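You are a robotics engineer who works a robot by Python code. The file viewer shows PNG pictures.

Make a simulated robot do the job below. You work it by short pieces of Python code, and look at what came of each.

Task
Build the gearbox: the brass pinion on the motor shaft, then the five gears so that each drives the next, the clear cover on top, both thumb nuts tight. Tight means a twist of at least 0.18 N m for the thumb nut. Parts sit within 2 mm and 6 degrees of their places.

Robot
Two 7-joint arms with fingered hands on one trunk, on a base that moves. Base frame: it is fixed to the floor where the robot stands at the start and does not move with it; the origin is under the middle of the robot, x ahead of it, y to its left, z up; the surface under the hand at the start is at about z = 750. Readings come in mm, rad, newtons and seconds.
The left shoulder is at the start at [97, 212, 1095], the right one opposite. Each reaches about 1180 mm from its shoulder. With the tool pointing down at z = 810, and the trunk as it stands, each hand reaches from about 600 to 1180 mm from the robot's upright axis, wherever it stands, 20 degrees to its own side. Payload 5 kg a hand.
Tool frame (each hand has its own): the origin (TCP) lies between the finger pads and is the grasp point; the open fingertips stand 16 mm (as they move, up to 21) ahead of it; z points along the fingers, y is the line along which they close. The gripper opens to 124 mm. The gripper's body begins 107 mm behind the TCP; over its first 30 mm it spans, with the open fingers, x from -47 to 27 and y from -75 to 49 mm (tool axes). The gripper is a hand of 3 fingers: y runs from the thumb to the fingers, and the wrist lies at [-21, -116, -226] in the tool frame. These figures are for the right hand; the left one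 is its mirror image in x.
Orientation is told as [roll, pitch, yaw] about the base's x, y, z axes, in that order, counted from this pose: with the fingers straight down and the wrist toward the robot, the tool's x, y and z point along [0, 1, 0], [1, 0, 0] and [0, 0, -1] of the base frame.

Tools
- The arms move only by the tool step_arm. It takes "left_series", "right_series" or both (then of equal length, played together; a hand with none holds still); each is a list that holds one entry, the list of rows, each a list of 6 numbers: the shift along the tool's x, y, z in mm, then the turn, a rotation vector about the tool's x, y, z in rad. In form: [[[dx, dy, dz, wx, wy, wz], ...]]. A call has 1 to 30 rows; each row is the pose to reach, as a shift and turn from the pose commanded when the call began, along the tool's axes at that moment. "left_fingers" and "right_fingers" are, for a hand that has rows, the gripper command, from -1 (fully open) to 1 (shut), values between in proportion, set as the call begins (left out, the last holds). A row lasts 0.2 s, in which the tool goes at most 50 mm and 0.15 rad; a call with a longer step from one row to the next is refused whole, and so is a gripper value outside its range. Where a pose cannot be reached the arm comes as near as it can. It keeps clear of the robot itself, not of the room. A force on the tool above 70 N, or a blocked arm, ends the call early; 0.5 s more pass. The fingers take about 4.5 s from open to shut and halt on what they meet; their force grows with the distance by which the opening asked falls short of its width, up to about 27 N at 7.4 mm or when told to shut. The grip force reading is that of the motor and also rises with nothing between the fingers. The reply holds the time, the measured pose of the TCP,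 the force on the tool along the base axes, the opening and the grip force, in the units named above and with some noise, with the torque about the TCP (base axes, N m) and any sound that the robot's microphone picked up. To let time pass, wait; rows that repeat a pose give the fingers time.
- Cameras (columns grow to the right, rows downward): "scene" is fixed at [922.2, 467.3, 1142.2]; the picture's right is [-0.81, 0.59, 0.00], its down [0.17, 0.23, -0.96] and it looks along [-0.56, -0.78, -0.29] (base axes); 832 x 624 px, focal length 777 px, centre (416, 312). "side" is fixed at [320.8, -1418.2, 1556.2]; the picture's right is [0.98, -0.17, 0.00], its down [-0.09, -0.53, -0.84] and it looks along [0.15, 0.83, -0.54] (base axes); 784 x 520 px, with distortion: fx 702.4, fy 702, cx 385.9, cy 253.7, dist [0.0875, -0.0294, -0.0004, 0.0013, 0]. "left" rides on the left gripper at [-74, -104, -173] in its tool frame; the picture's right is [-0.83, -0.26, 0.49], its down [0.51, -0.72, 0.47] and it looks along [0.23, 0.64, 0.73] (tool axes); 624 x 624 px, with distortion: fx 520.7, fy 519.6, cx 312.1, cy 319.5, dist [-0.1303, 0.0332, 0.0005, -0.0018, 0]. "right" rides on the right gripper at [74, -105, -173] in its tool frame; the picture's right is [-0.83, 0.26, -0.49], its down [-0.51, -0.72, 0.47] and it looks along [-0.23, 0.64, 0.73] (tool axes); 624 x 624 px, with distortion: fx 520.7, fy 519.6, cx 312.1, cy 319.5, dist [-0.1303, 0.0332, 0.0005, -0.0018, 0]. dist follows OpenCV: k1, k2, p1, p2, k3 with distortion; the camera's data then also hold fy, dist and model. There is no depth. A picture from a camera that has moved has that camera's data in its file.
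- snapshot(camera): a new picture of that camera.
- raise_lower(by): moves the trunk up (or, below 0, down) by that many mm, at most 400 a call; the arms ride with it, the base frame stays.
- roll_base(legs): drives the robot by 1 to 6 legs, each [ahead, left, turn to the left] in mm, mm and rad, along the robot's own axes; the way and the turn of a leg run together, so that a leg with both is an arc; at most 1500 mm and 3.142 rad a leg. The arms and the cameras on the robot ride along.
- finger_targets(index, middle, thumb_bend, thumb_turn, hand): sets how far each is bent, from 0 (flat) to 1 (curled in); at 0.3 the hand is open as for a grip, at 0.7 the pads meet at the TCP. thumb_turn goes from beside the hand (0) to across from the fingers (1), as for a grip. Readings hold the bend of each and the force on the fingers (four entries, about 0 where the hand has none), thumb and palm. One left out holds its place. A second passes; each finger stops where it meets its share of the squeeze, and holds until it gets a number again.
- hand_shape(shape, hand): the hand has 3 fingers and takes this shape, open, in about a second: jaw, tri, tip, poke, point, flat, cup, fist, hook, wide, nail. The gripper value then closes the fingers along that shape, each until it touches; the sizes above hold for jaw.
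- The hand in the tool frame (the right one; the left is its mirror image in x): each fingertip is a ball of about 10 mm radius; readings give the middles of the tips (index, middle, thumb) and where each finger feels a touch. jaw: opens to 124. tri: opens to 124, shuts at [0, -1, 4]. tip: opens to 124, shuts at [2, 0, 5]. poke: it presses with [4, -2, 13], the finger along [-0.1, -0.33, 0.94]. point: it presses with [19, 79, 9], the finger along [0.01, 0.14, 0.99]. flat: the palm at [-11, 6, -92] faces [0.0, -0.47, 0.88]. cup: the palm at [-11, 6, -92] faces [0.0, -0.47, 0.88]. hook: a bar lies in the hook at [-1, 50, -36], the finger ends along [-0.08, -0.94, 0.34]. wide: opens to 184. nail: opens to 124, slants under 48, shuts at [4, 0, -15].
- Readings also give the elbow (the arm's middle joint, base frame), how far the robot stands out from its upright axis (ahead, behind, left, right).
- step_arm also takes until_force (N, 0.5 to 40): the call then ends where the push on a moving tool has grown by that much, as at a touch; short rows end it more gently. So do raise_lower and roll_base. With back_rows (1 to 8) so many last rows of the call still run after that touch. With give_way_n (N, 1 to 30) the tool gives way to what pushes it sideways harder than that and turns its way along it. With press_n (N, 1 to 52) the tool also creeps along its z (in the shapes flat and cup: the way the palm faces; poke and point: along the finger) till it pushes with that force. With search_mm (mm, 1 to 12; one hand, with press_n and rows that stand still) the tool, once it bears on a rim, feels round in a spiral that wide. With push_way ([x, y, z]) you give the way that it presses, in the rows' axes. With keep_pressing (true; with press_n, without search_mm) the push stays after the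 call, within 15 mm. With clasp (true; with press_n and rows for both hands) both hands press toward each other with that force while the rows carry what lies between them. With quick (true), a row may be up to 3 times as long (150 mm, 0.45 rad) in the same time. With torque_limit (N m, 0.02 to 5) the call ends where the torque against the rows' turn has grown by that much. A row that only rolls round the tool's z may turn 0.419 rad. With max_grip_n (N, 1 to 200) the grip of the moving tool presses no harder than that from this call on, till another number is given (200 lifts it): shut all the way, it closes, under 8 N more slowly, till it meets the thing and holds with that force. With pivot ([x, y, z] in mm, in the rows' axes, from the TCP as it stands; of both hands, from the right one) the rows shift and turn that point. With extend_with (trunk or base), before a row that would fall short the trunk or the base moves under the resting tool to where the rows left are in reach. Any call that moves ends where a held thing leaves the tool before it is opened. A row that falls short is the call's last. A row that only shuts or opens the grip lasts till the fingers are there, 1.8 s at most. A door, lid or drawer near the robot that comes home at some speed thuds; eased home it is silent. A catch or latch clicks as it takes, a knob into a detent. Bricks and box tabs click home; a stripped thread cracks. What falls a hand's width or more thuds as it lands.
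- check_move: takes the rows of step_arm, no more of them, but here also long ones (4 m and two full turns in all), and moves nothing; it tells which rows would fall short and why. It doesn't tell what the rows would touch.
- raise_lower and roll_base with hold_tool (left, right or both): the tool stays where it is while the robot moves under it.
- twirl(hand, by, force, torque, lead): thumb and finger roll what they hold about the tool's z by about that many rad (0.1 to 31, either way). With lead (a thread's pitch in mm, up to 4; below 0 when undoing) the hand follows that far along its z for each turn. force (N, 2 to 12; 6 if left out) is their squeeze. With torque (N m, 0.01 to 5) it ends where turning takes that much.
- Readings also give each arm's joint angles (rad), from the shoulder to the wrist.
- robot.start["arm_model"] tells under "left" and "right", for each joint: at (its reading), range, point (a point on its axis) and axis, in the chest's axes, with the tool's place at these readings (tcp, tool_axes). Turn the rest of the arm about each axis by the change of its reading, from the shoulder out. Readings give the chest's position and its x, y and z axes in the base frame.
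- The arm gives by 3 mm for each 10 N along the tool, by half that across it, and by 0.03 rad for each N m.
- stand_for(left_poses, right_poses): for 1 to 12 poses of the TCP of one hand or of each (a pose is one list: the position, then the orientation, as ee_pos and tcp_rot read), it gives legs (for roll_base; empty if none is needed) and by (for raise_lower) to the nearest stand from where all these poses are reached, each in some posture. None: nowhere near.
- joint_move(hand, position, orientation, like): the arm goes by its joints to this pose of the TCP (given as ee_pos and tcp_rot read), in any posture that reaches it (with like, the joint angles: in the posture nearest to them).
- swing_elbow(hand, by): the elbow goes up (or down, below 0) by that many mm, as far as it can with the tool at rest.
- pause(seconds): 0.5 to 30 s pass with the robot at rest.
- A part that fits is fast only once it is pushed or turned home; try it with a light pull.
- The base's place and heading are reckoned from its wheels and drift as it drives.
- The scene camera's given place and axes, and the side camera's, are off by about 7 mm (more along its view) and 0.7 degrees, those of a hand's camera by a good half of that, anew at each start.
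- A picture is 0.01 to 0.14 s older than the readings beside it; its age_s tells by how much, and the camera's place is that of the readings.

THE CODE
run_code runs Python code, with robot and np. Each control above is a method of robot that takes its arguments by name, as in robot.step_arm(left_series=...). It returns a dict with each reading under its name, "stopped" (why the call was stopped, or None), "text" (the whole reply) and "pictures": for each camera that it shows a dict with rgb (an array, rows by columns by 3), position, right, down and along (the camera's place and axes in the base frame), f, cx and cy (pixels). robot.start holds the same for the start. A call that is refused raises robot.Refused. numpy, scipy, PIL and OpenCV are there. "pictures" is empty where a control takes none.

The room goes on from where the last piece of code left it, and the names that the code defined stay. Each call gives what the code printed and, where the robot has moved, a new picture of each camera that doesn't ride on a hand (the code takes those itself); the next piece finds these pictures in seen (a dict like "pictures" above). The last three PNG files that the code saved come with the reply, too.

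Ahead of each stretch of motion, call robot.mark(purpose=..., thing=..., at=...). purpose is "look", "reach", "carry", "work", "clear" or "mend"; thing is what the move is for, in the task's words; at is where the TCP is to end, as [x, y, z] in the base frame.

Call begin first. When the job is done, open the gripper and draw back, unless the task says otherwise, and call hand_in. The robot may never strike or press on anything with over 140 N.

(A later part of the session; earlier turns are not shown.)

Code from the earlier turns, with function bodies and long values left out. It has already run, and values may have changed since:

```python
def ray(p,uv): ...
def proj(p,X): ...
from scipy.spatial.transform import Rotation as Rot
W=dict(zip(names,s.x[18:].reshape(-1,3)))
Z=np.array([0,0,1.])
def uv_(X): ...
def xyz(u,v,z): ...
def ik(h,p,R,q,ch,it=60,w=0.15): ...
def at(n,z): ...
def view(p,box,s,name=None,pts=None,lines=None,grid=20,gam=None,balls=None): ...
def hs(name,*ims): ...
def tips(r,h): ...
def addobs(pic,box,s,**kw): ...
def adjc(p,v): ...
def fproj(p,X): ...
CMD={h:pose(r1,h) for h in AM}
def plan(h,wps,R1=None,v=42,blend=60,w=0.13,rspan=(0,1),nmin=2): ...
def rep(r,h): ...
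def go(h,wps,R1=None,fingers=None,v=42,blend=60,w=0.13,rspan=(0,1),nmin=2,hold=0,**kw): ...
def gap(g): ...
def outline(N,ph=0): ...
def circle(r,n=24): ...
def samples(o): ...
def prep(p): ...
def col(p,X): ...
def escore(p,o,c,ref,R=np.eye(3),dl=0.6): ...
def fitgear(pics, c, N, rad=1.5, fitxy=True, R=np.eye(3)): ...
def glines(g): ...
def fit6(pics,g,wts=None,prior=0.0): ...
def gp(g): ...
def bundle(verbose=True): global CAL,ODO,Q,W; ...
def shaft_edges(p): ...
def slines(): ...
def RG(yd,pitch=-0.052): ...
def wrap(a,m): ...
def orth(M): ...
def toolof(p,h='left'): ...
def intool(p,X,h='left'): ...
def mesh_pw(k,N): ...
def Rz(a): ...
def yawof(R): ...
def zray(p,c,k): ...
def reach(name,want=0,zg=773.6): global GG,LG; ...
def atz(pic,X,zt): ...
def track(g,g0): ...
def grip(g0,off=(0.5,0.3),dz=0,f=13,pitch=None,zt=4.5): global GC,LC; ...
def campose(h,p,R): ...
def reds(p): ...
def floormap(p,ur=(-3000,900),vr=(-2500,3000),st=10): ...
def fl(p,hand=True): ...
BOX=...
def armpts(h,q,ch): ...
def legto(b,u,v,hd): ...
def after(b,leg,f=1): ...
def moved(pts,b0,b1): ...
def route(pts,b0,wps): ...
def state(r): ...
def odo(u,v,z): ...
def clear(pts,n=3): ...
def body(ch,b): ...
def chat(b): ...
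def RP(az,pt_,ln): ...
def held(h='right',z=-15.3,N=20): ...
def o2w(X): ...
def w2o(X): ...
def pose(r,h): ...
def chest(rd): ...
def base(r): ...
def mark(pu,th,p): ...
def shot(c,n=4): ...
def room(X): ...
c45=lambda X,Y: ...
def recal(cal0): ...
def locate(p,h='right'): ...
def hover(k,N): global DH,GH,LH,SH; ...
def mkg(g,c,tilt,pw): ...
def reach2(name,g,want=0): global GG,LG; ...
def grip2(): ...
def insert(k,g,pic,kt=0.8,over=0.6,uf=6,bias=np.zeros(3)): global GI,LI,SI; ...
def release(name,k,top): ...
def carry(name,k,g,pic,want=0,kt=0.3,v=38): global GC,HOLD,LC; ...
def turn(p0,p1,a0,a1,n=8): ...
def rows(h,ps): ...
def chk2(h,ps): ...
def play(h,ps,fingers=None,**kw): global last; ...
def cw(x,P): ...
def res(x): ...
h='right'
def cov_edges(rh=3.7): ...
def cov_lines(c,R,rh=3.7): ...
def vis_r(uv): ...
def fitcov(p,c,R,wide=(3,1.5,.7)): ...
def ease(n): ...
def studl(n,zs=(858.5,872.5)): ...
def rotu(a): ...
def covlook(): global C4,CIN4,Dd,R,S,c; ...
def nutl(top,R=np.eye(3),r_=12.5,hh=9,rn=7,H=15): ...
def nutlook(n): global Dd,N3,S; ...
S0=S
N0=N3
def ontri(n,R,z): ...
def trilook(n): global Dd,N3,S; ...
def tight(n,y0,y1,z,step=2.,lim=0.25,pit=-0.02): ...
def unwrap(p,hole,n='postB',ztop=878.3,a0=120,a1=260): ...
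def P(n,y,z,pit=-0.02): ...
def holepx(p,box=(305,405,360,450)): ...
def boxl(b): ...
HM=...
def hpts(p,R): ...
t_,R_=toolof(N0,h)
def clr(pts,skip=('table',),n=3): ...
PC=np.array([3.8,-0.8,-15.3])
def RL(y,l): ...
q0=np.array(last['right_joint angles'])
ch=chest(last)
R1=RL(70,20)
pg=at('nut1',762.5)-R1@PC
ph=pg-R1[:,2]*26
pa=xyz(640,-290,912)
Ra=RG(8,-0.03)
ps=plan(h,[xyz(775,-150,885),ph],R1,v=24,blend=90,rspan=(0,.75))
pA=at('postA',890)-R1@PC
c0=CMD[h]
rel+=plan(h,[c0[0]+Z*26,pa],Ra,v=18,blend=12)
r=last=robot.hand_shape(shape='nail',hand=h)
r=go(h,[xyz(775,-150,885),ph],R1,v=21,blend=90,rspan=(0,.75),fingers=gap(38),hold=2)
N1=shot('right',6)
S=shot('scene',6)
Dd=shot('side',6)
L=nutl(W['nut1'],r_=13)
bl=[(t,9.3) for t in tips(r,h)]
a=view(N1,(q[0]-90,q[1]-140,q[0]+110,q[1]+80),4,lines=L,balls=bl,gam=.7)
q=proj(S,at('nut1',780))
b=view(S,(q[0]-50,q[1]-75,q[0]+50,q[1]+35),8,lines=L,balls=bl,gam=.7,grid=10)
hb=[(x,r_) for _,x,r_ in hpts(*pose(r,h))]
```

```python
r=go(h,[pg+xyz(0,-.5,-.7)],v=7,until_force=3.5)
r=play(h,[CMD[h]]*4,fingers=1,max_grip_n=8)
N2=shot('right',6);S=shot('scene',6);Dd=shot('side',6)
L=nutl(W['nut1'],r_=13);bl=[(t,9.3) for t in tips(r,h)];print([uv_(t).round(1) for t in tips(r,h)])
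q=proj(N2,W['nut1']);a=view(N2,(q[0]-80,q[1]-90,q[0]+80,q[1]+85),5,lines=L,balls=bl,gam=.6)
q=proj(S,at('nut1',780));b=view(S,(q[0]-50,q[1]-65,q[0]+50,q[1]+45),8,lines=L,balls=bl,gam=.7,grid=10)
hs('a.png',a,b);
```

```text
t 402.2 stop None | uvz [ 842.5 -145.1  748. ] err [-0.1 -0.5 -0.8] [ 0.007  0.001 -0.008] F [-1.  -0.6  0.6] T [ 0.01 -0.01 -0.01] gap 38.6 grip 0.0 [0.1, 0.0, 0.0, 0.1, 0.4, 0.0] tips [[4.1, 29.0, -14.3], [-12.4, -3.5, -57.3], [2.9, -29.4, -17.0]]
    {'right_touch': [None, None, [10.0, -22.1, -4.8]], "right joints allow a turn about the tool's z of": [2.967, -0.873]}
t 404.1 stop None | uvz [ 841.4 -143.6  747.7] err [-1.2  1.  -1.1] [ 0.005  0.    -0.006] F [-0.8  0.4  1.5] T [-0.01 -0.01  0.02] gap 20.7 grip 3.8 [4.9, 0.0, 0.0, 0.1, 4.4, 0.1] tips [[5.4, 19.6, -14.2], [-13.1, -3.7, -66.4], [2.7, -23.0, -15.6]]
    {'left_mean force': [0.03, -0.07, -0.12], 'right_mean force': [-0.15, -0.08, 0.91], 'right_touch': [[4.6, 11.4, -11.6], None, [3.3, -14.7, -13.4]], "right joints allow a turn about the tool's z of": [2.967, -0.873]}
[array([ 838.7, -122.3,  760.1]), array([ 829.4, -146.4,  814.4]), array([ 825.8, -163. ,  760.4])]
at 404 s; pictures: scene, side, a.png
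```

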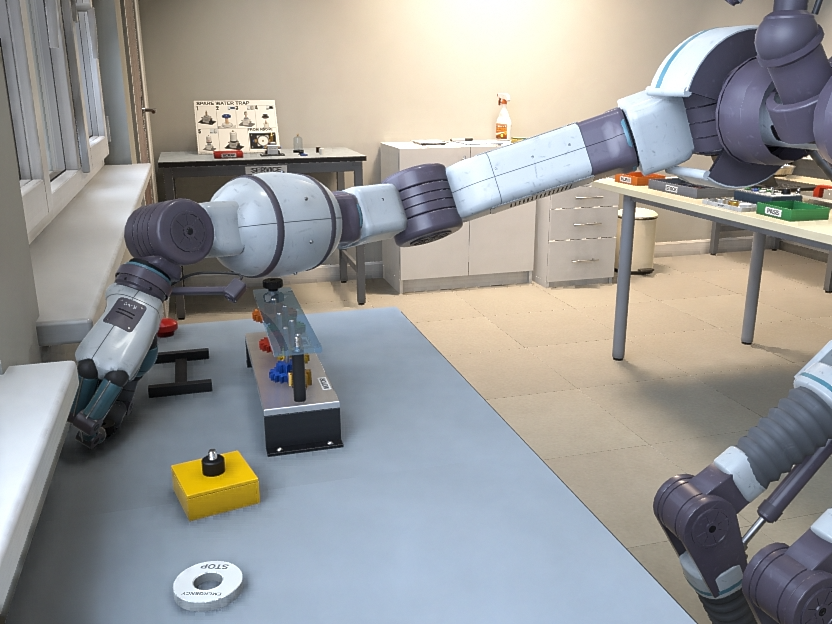

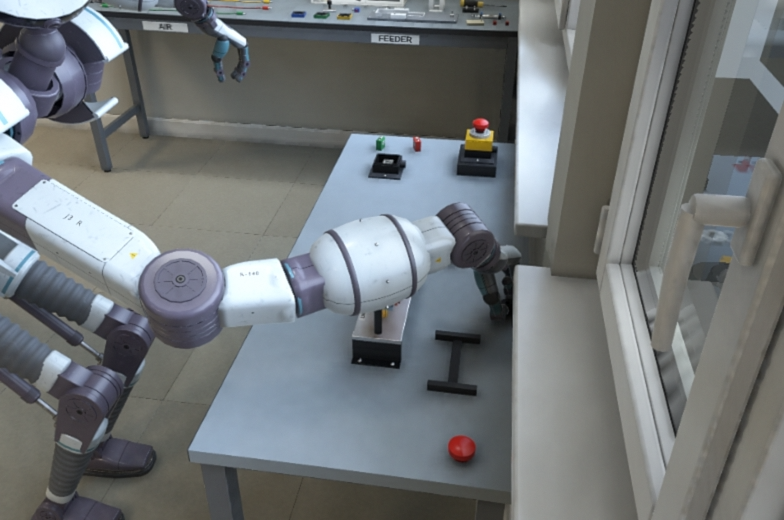

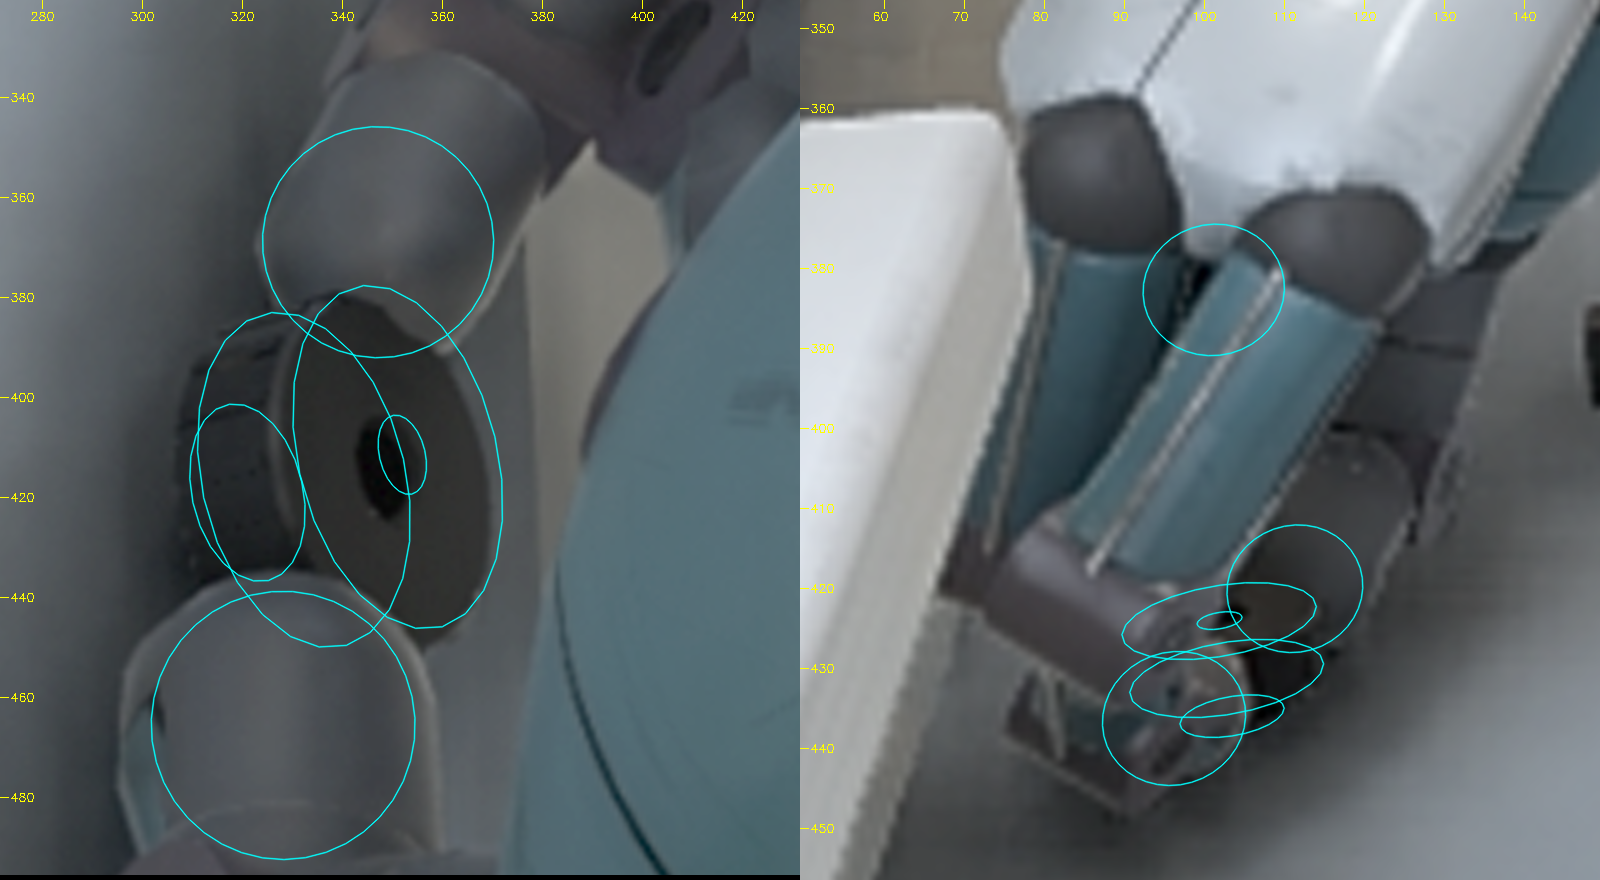

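```python
t_,R_=toolof(N2,h);o,d=ray(N2,(349,414.5));o=R_.T@(o-t_);d=R_.T@d;NT=o+d*(-2.4-o[1])/d[1];print(NT)
NT=np.array([5.2,-2.4,-18.0])
R2=RL(25,20);p=at('postA',894.5)-R2@NT
mark('carry','second thumb nut',p-Z*11)
r=go(h,[pg+Z*8,ph],v=10,blend=6)
f=r['right_finger forces']
if min(f[0],f[4])>5 and abs(r['right_finger_gap']-20)<2.5:
    ps=plan(h,[xyz(780,-148,905),p+xyz(25,-10,22),p],R2,v=28,blend=80,rspan=(.3,.95))
    print(min(clr(hpts(*x))[0] for x in ps[:-4]))
    r=play(h,ps+[ps[-1]]*3)
    nutlook('postA')
```

```text
[  0.957  -2.4   -18.299]
t 405.5 stop None | uvz [ 834.1 -140.8  774.5] err [0.2 1.2 0.6] [ 0.007  0.002 -0.01 ] F [0.2 0.1 0. ] T [ 0.01 -0.02  0.  ] gap 20.7 grip 3.7 [3.4, 0.0, 0.0, 0.1, 3.4, 0.2] tips [[4.9, 20.0, -13.6], [-13.1, -3.7, -66.4], [2.7, -23.0, -15.6]]
    {'right_touch': [[3.2, 12.3, -14.6], None, [2.1, -15.3, -15.1]], "right joints allow a turn about the tool's z of": [3.142, -0.873]}
at 406 s; pictures: scene, side
```

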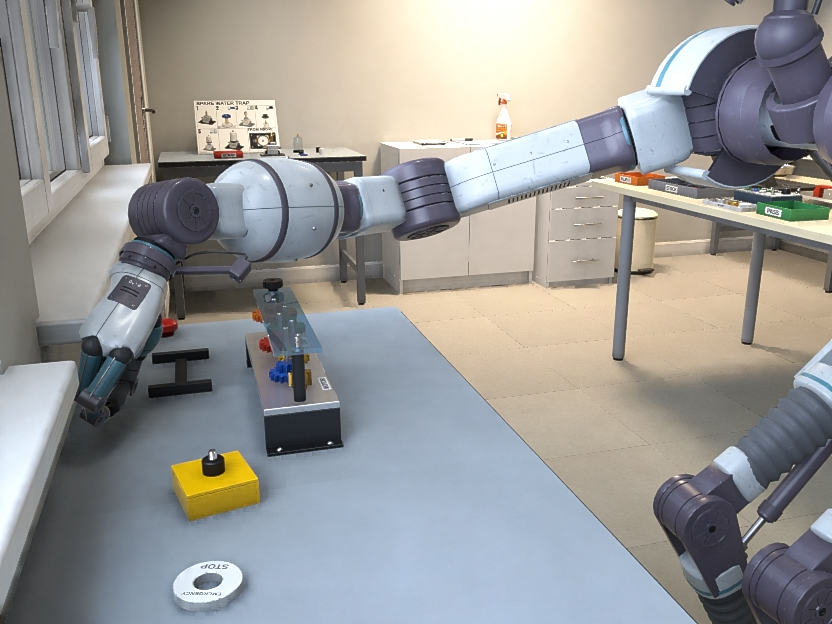

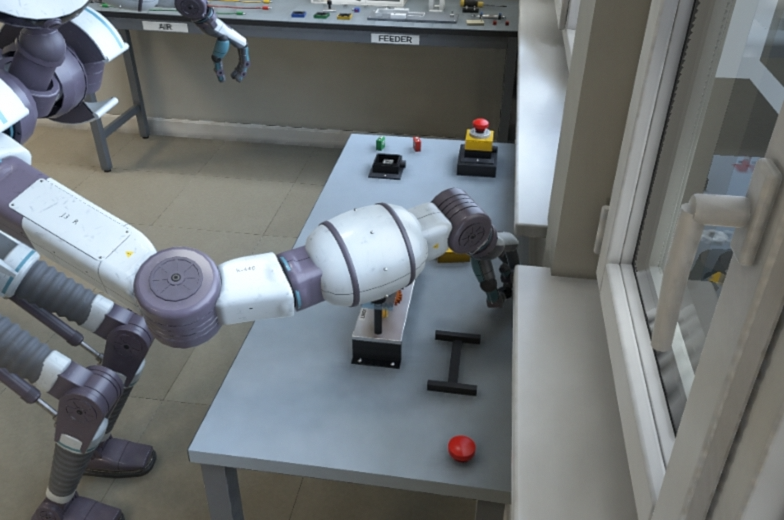

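```python
N4=shot('right',8)
bx=(290,350,390,470)
hs('a.png',view(N2,bx,6,gam=.5,grid=10),view(N4,bx,6,gam=.5,grid=10),view(N0,bx,6,gam=.5,grid=10));
```

```text
at 406 s; pictures: a.png
```

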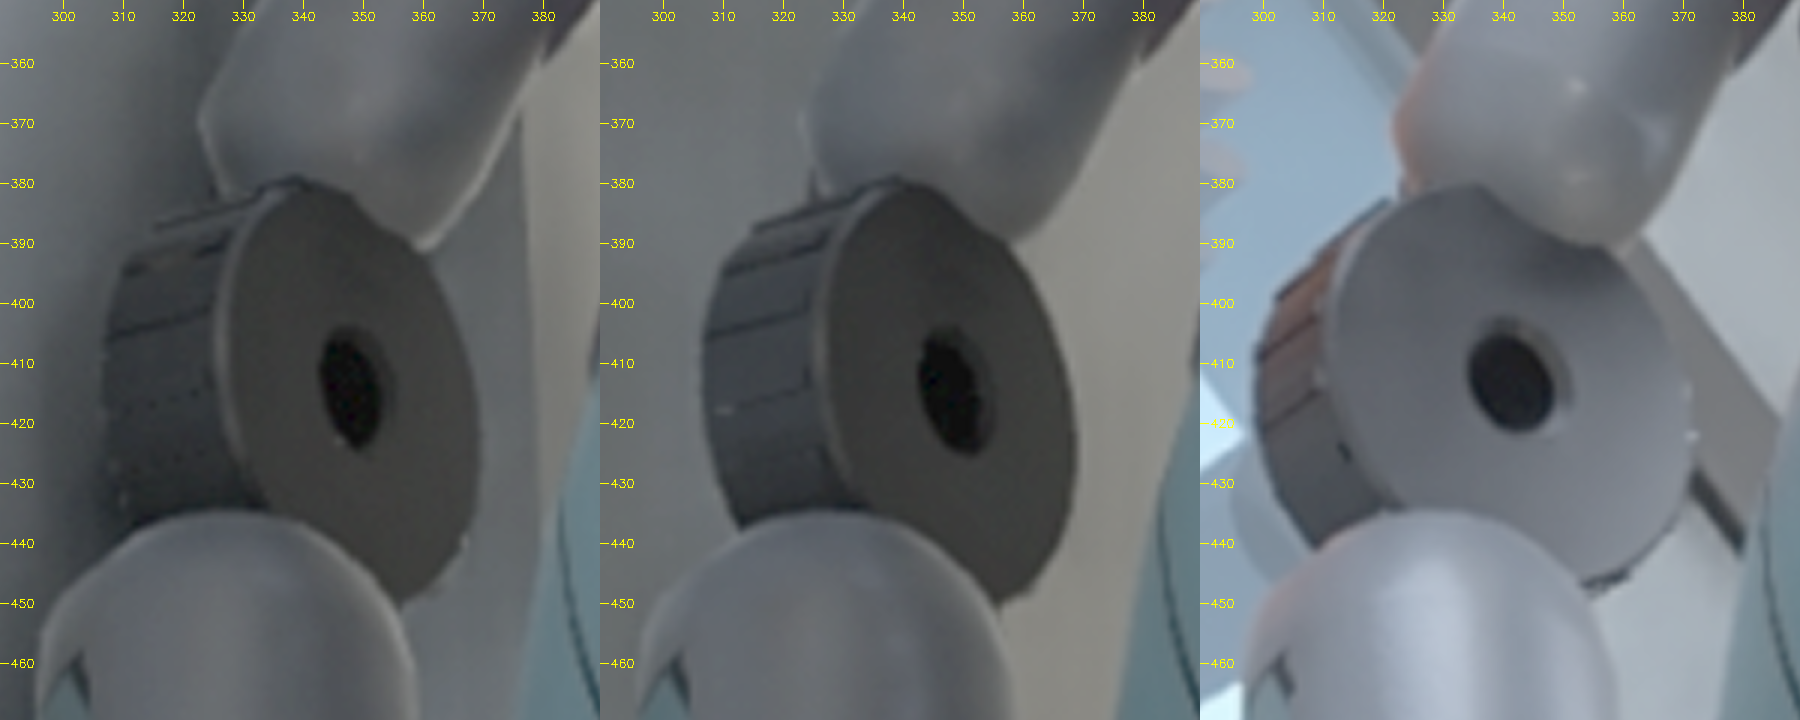

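```python
NT=np.array([2.0,-2.5,-18.0])
p=at('postA',894)-R2@NT
ps=plan(h,[xyz(780,-148,905),p+xyz(25,-10,22),p],R2,v=28,blend=80,rspan=(.3,.95))
print(min(clr(hpts(*x))[0] for x in ps[:-4]),len(ps))
r=play(h,ps+[ps[-1]]*3)
nutlook('postA')
```

```text
(23, 'sill2', 't3') 14
t 409.0 stop None | uvz [623.9 -69.7 878.6] err [1.2 1.2 0.7] [-0.    -0.004 -0.004] F [-0.5  0.8  0.7] T [ 0.02 -0.02  0.  ] gap 20.1 grip 3.6 [4.5, 0.0, 0.1, 0.1, 4.4, 0.1] tips [[4.5, 19.6, -13.9], [-11.8, -3.6, -66.5], [3.0, -23.2, -16.3]]
    {'left_mean force': [-0.43, 0.27, -0.17], 'right_mean force': [0.05, 0.09, -0.23], 'right_touch': [[2.4, 12.6, -13.8], None, [1.7, -14.7, -15.4]], "right joints allow a turn about the tool's z of": [2.269, -3.665]}
top by cam pose [617.1 -63.6 897.2] by reading [617.6 -63.7 894.7]
at 409 s; pictures: scene, side, a.png, b.png
```

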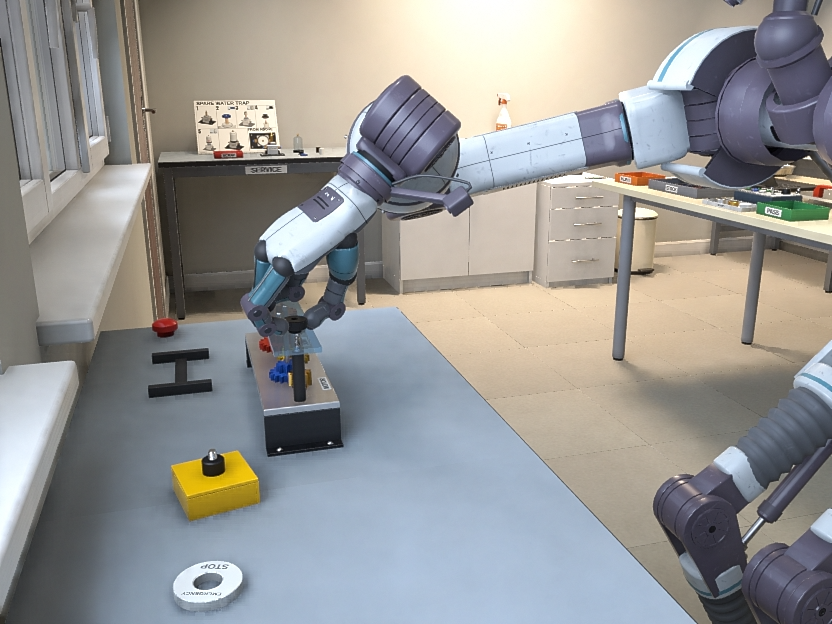

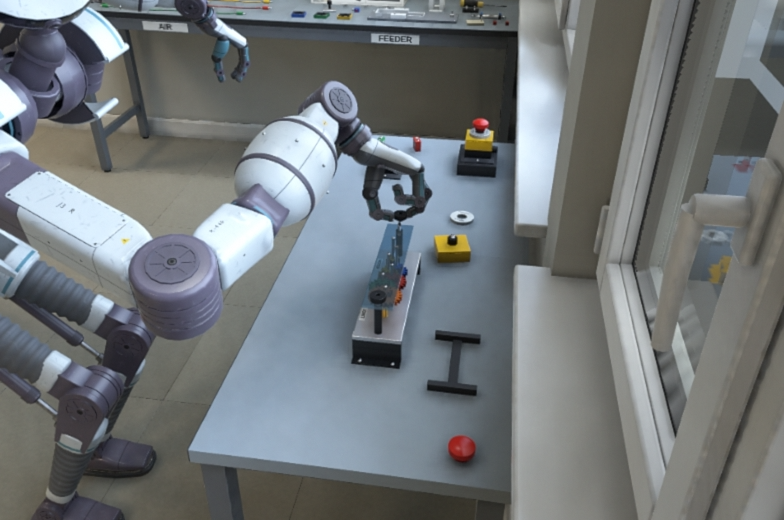

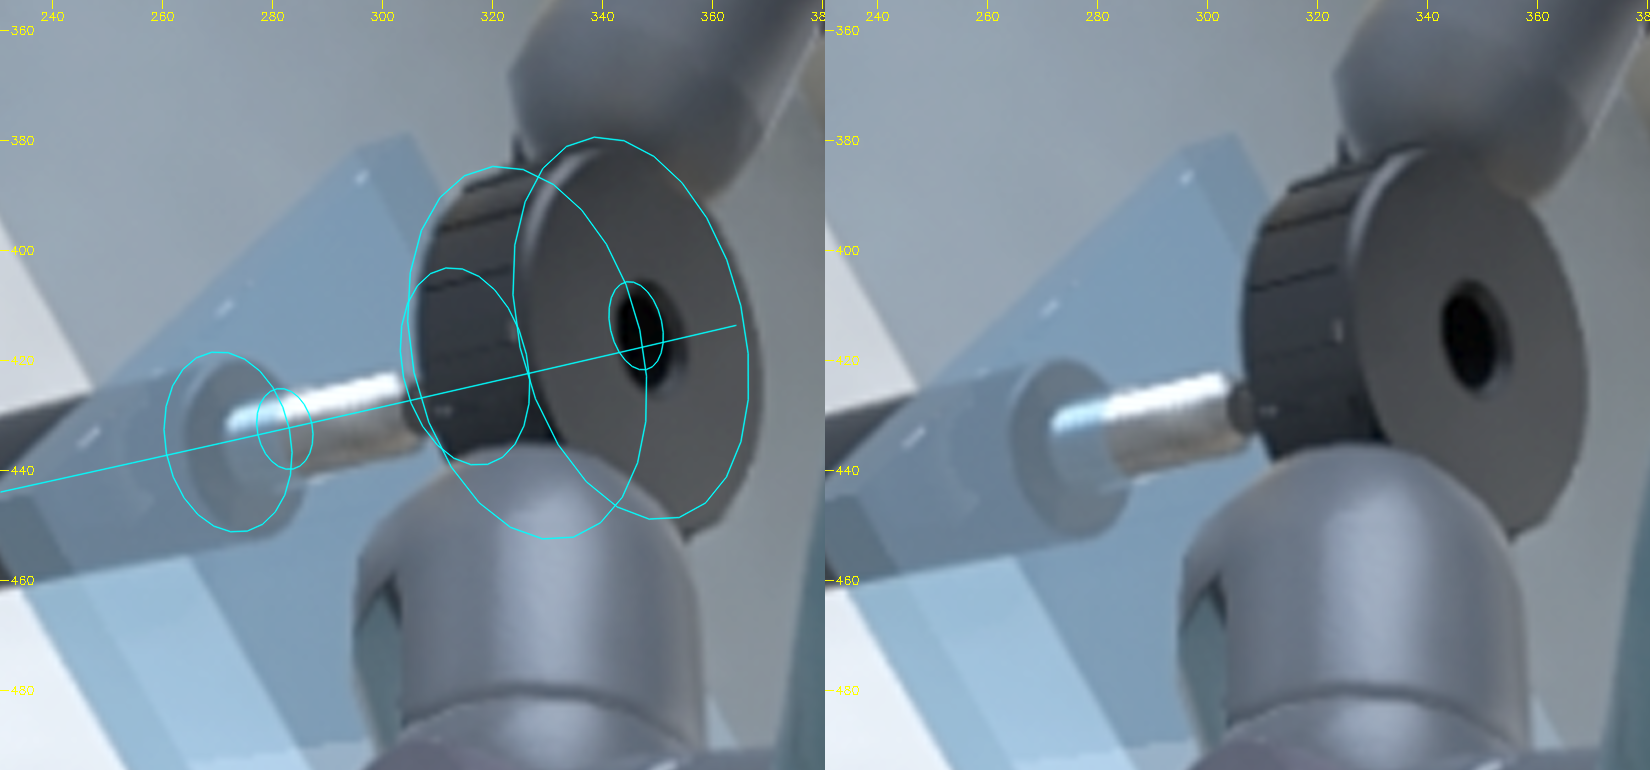

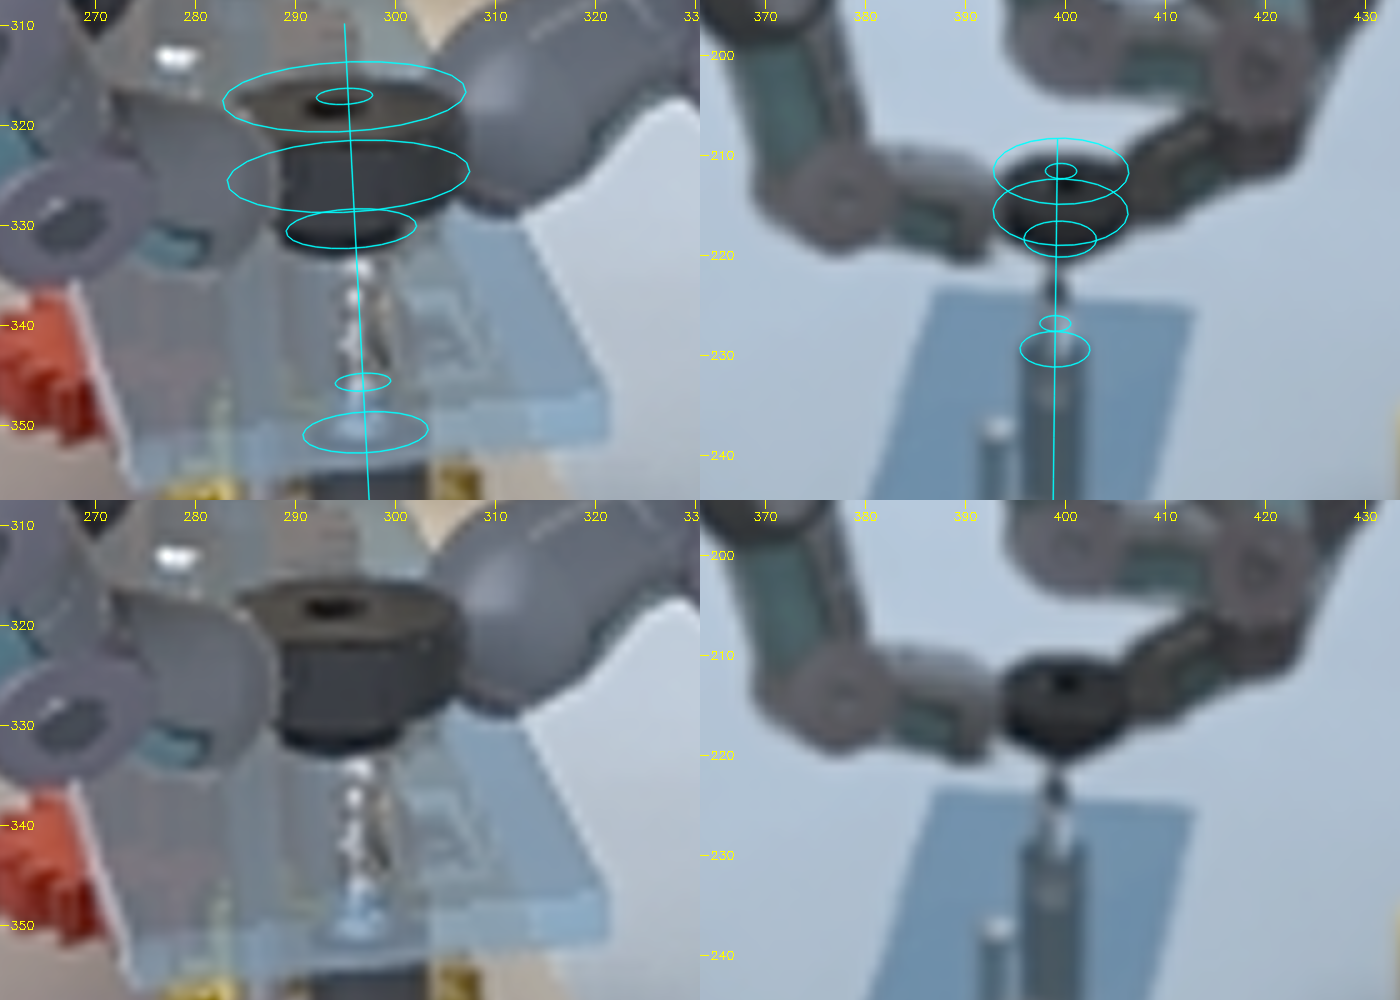

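```python
p=CMD[h][0]+xyz(-1.6,-0.9,0)
ps=[(p-Z*z,R2) for z in (.7,2,3.5,5,6.5,8,9.5,11,12.2)]
r=play(h,ps,until_force=3)
nutlook('postA')
```

```text
t 411.2 stop None | uvz [621.4 -70.7 867.8] err [0.2 1.1 2.1] [-0.    -0.004 -0.004] F [ 0.6 -0.7  1.6] T [-0.04 -0.01 -0.03] gap 20.4 grip 3.4 [4.5, 0.0, 0.1, 0.0, 3.7, 0.1] tips [[4.5, 19.6, -13.9], [-11.8, -3.6, -66.5], [2.8, -22.4, -15.9]]
    {'right_touch': [[2.5, 11.7, -13.9], None, [1.3, -15.3, -15.2]], "right joints allow a turn about the tool's z of": [2.094, -3.665]}
top by cam pose [614.2 -64.2 883.4] by reading [615.1 -64.7 883.9]
at 411 s; pictures: scene, side, a.png, b.png
```

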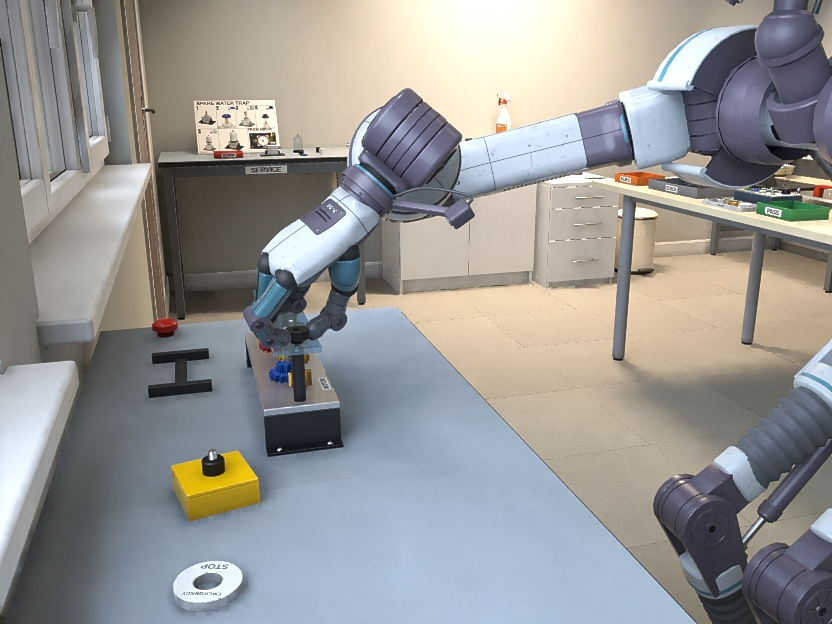

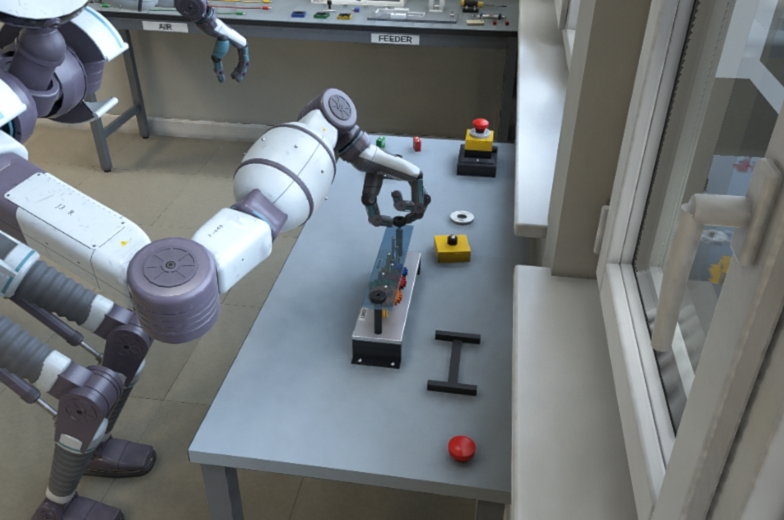

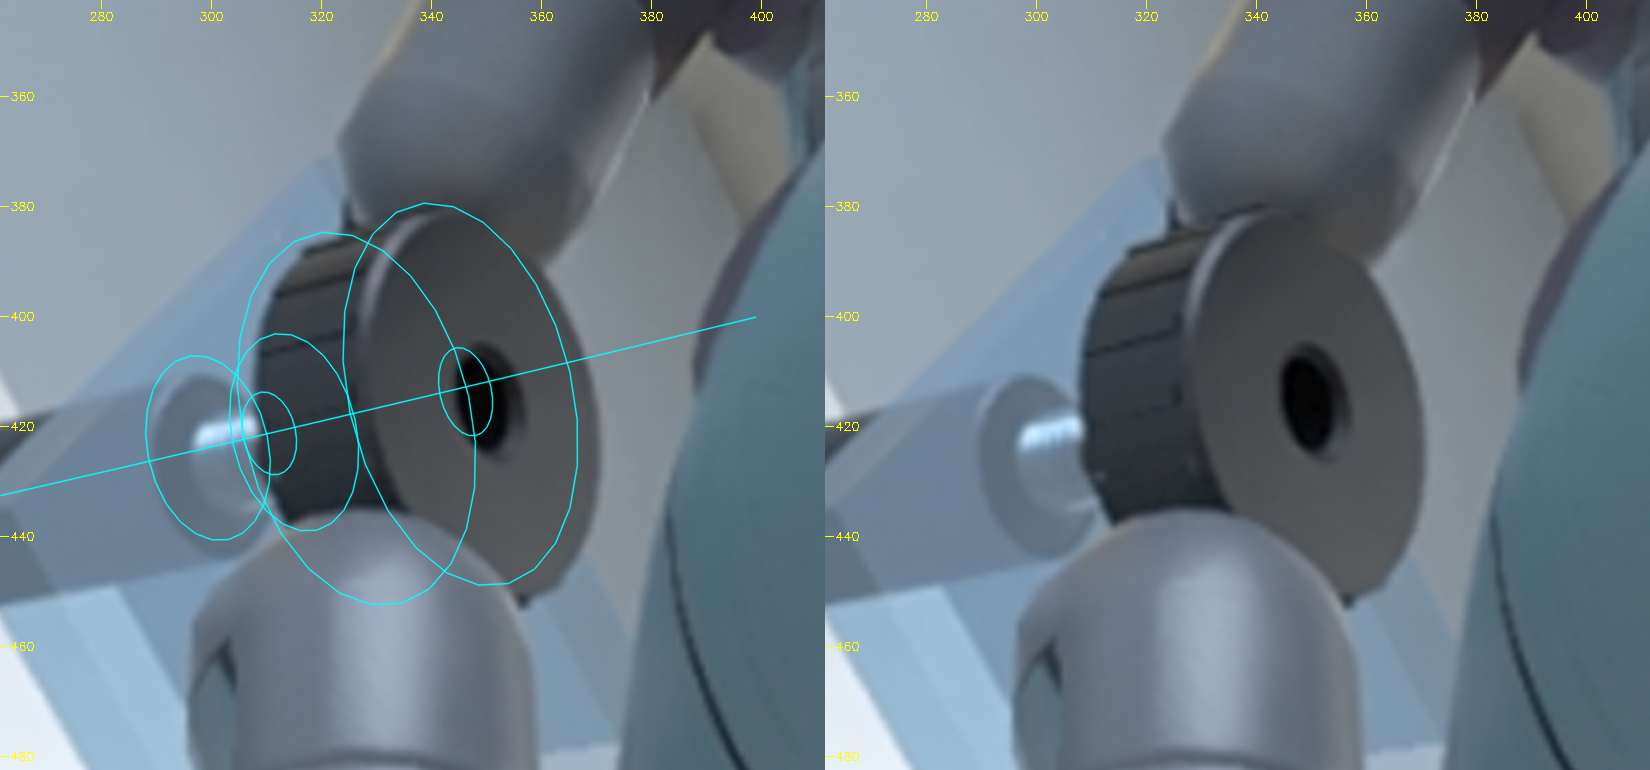

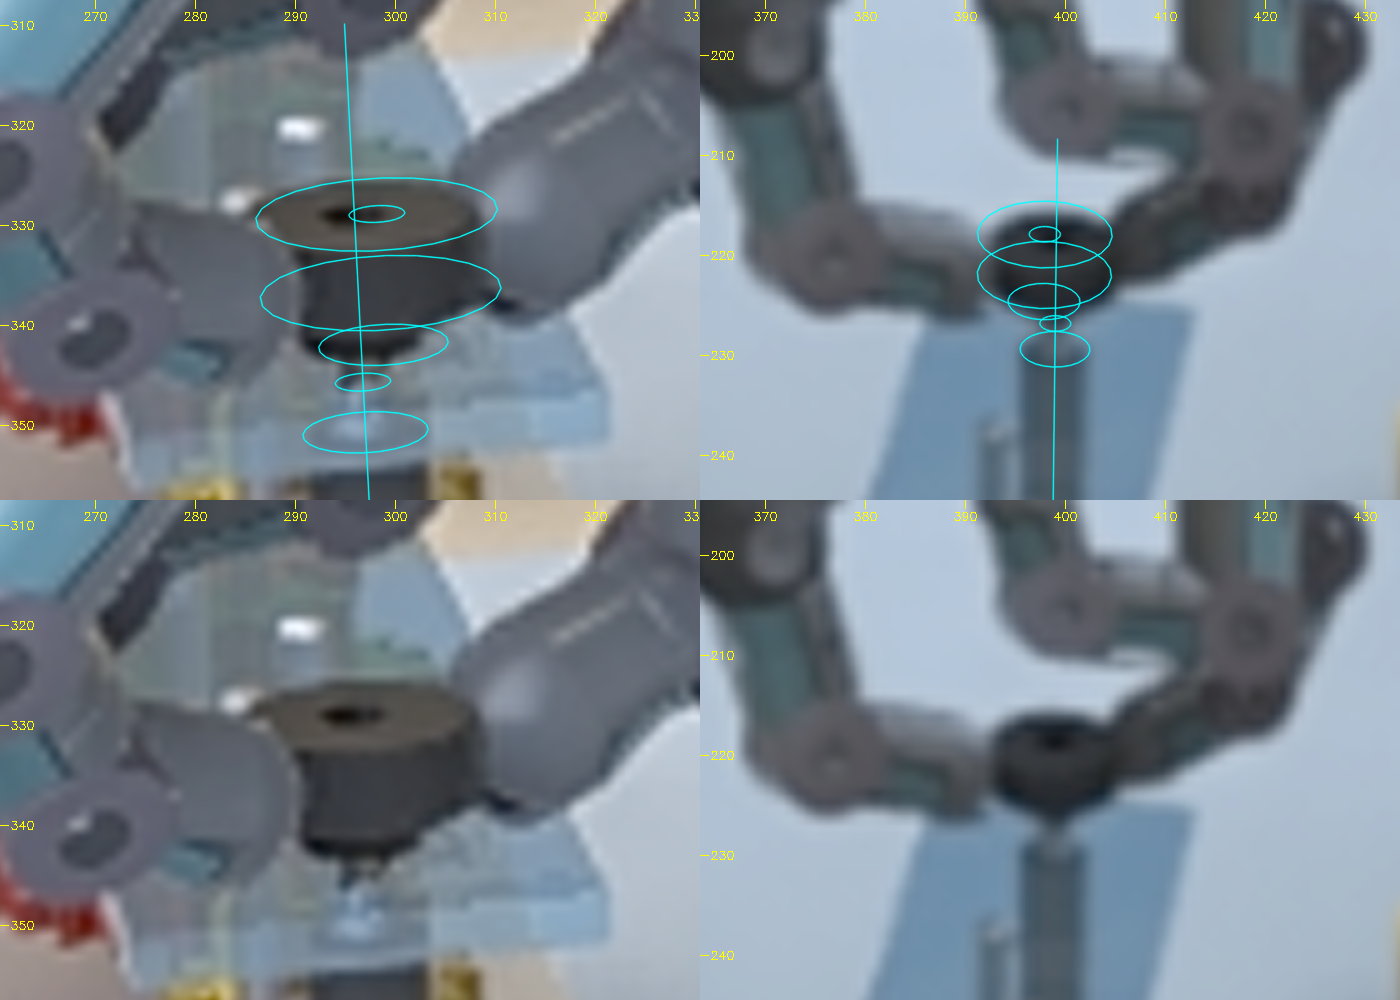

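```python
RU=RG(25,-0.04);PCn=np.array([4.0,-1.3,-15.0]);c1=at('postA',880.0)
c0=CMD[h][0]+R2@PCn+Z*1.5
mark('work','second thumb nut',c1-RU@PCn-Z*4.5)
ps=[(c0-R2@PCn,R2)]*2+[(c0+(c1-c0)*t-RL(25,20*(1-t))@PCn,RL(25,20*(1-t))) for t in ease(5)]
r=play(h,ps,fingers=gap(30))
print([uv_(t-c1).round(1) for t in tips(r,h)])
r=last=robot.twirl(hand=h,by=12.6,force=6,torque=0.07,lead=1.4);rep(r,h);print(r['text'][:50],r['text'][-200:])
NT=np.array([4.0,-1.3,-18.3]);nutlook('postA')
```

```text
t 413.1 stop None | uvz [621.9 -66.5 865.1] err [1.9 1.3 0. ] [ 0.005  0.    -0.005] F [ 1.1 -0.4  0. ] T [ 0.   -0.01  0.  ] gap 31.0 grip 0.0 [0.1, 0.0, 0.0, 0.0, 0.2, 0.0] tips [[4.5, 25.1, -14.1], [-12.9, -4.5, -57.4], [3.3, -26.0, -15.8]]
    {"right joints allow a turn about the tool's z of": [2.269, -3.491]}
[array([25.7, 12.7,  0.3]), array([  4.6, -16.4,  42.2]), array([-20.2,  -9.7,  -0.2])]
t 463.0 stop None | uvz [620.7 -65.7 862. ] err [ 0.7  2.1 -3.1] [ 0.005  0.    -0.007] F [ 0.6 -0.3  0.6] T [ 0.   -0.01  0.01] gap 28.8 grip 0.1 [0.1, 0.1, 0.0, 0.0, 0.1, 0.1] tips [[10.1, 23.9, -15.2], [-12.8, -3.6, -60.4], [-1.8, -24.4, -16.3]]
    {'left_mean force': [0.0, -0.09, -0.13], 'right_mean force': [-1.55, -0.13, 0.13], 'fingers rolled': 12.584, 'strokes': 24}
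time_s: 463.0
left_ee_pos: [242.4, 663.0, 873.3]
l s out: [867.0, 310.0, 879.0, 521.0]
chest position: [-95.9, -82.2, 1111.2]
chest axes: [[0.7856, -0.2117, -0.5813], [0.2602, 0.9655, 0.0], [0.5613, -0.1513, 0.8137]]
fingers rolled: 12.584
strokes: 24
top by cam pose [616.2 -64.5 881.7] by reading [617.2 -63.  880.2]
at 463 s; pictures: scene, side, a.png, b.png
```

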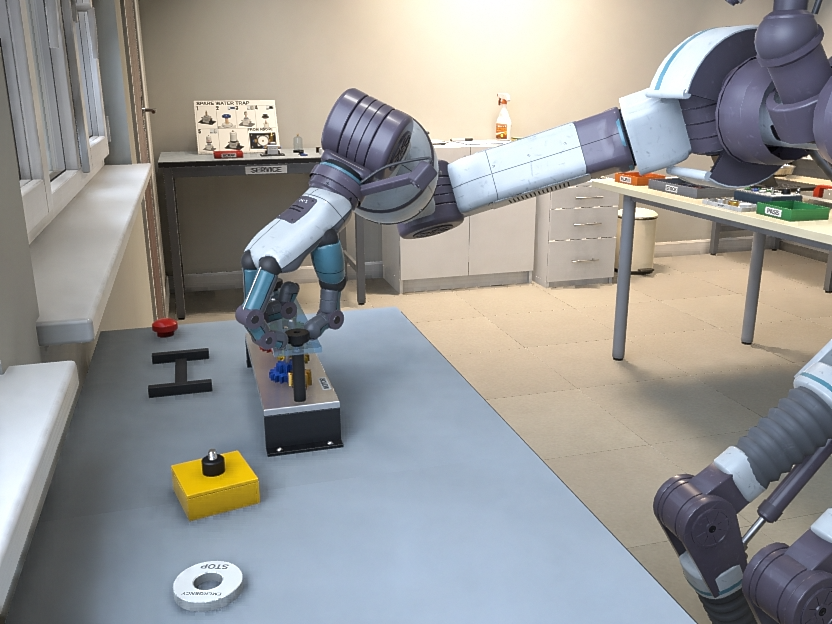

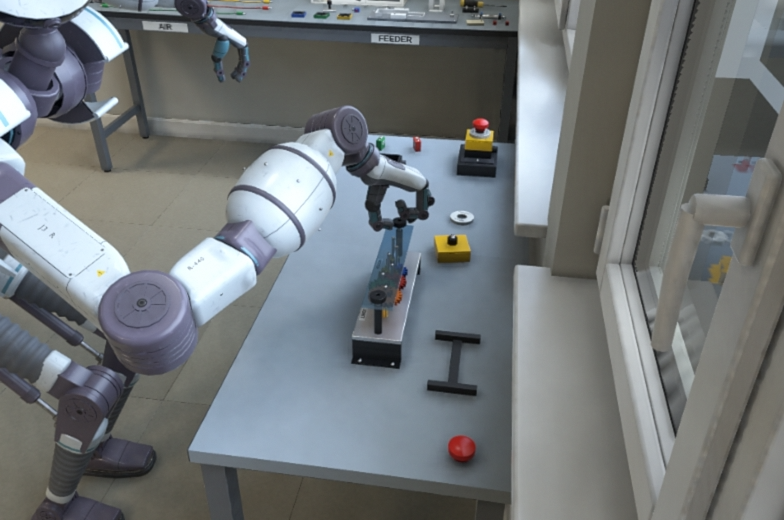

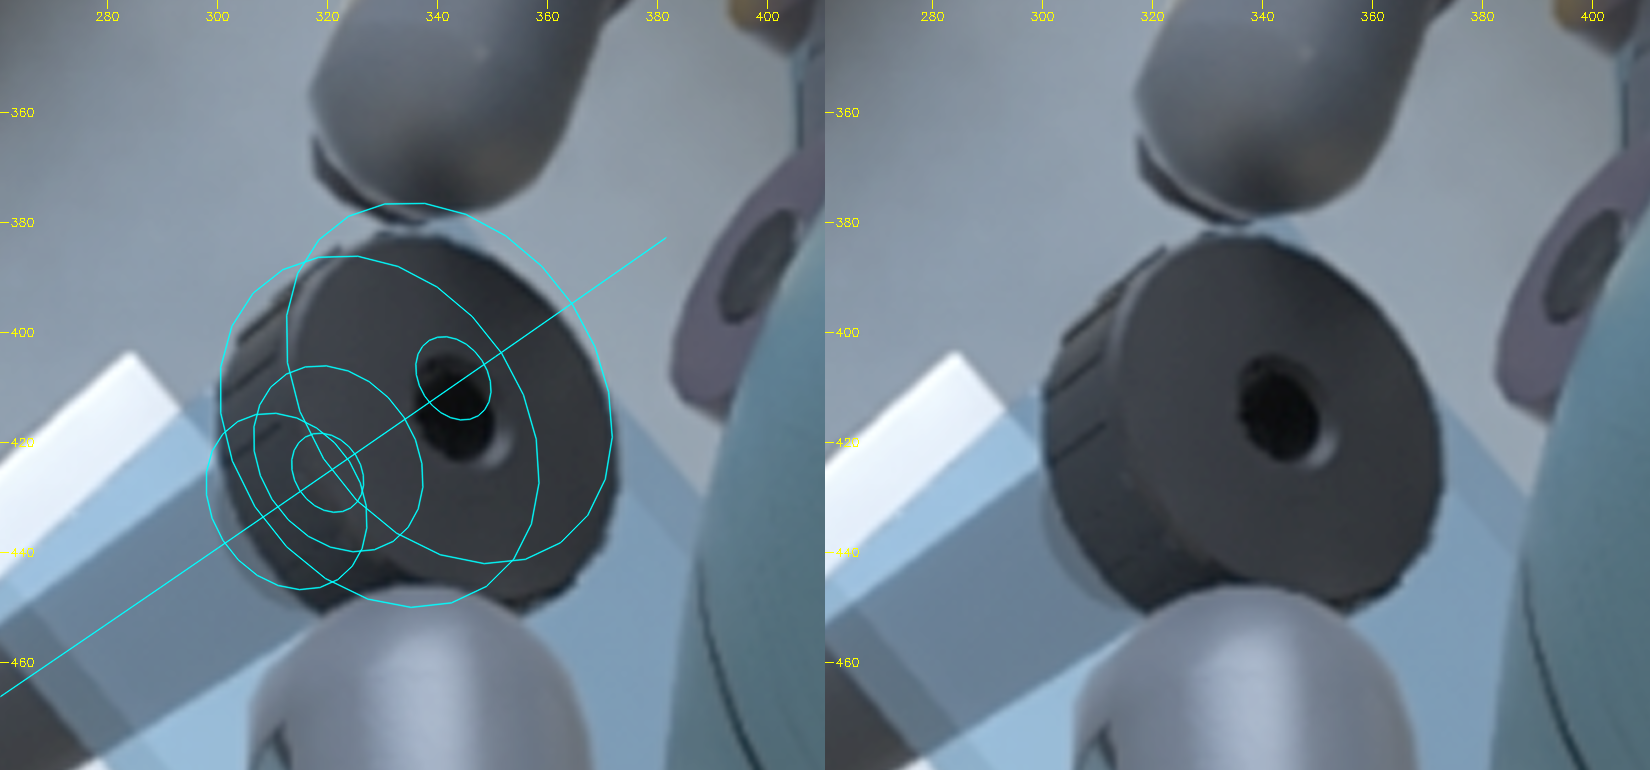

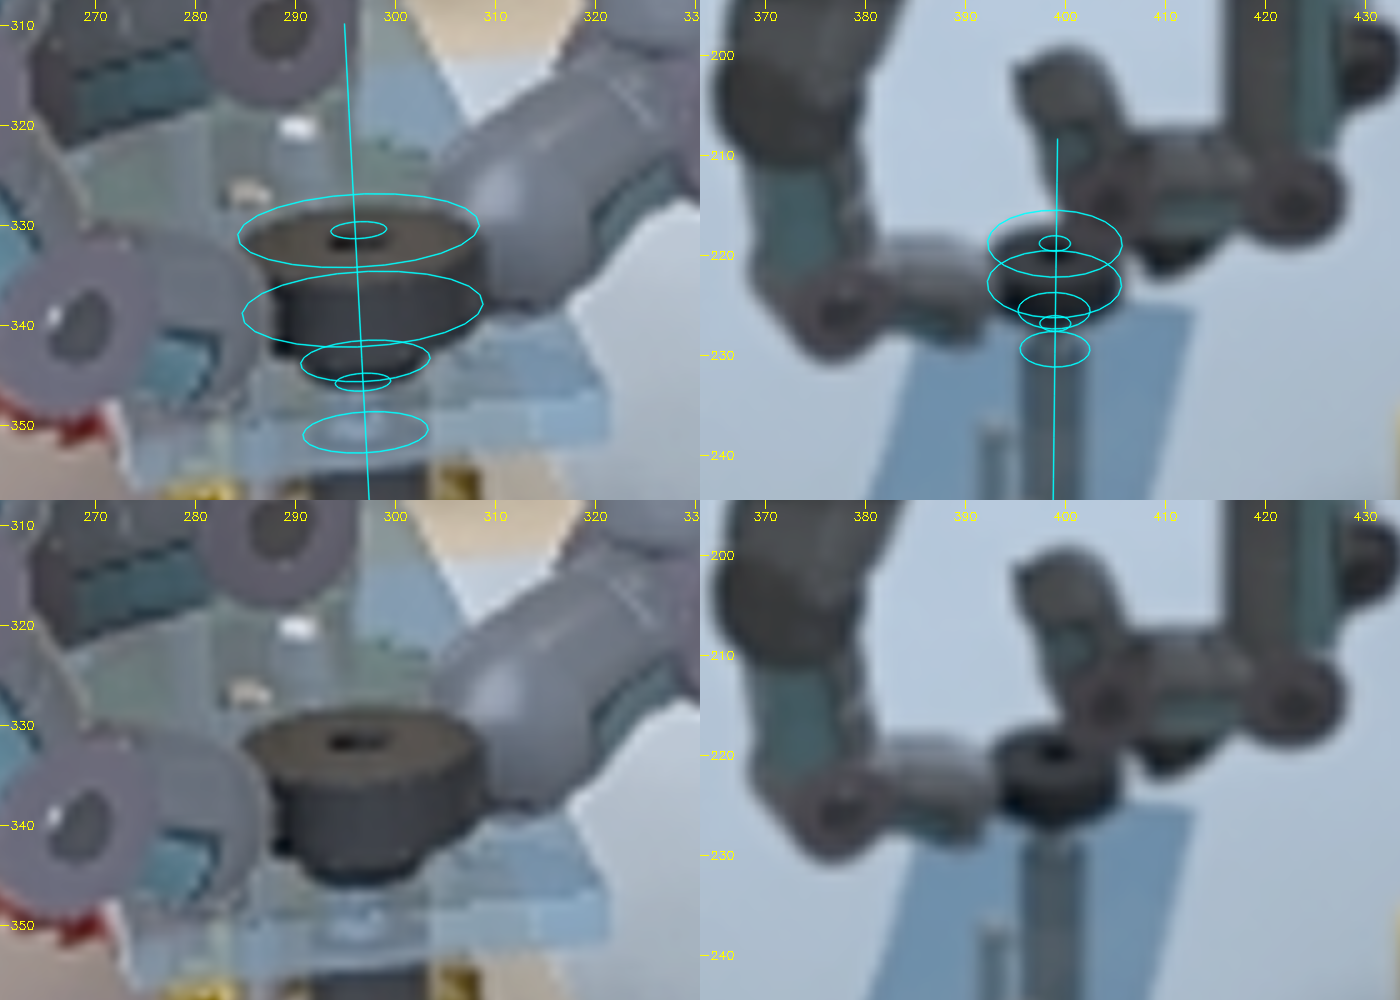

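```python
r=last=robot.twirl(hand=h,by=6.8,force=8,torque=0.07,lead=1.4);rep(r,h);print(r['text'][:50],r['text'][-300:])
nutlook('postA')
```

```text
t 487.7 stop the twist at the wrist rose to the torque asked for | uvz [620.9 -66.8 860.7] err [ 1.   1.  -4.4] [ 0.006  0.002 -0.004] F [-0.2 -0.2 -0.8] T [-0.01 -0.03  0.01] gap 28.5 grip 0.0 [0.0, 0.0, 0.1, 0.0, 0.4, 0.0] tips [[4.8, 24.2, -14.7], [-13.0, -2.9, -62.0], [3.3, -26.2, -16.1]]
    {'left_mean force': [0.0, 0.21, 0.08], 'right_mean force': [-1.27, -0.68, 0.0], 'right_touch': [None, None, [3.4, -14.8, -16.7]], 'fingers rolled': 5.812, 'strokes': 11}
time_s: 487.7
left_ee_pos: [242.4, 663.0, 873.3]
l eading: [-171.6, -60.1, -0.262]
stands out: [870.0, 310.0, 879.0, 521.0]
chest position: [-96.0, -82.3, 1111.2]
chest axes: [[0.7857, -0.2117, -0.5813], [0.2602, 0.9655, 0.0001], [0.5612, -0.1514, 0.8137]]
fingers rolled: 5.812
strokes: 11
stopped: the twist at the wrist rose to the torque asked for
top by cam pose [615.8 -64.1 880.6] by reading [617.4 -64.1 879. ]
at 488 s; pictures: scene, side, a.png, b.png
```

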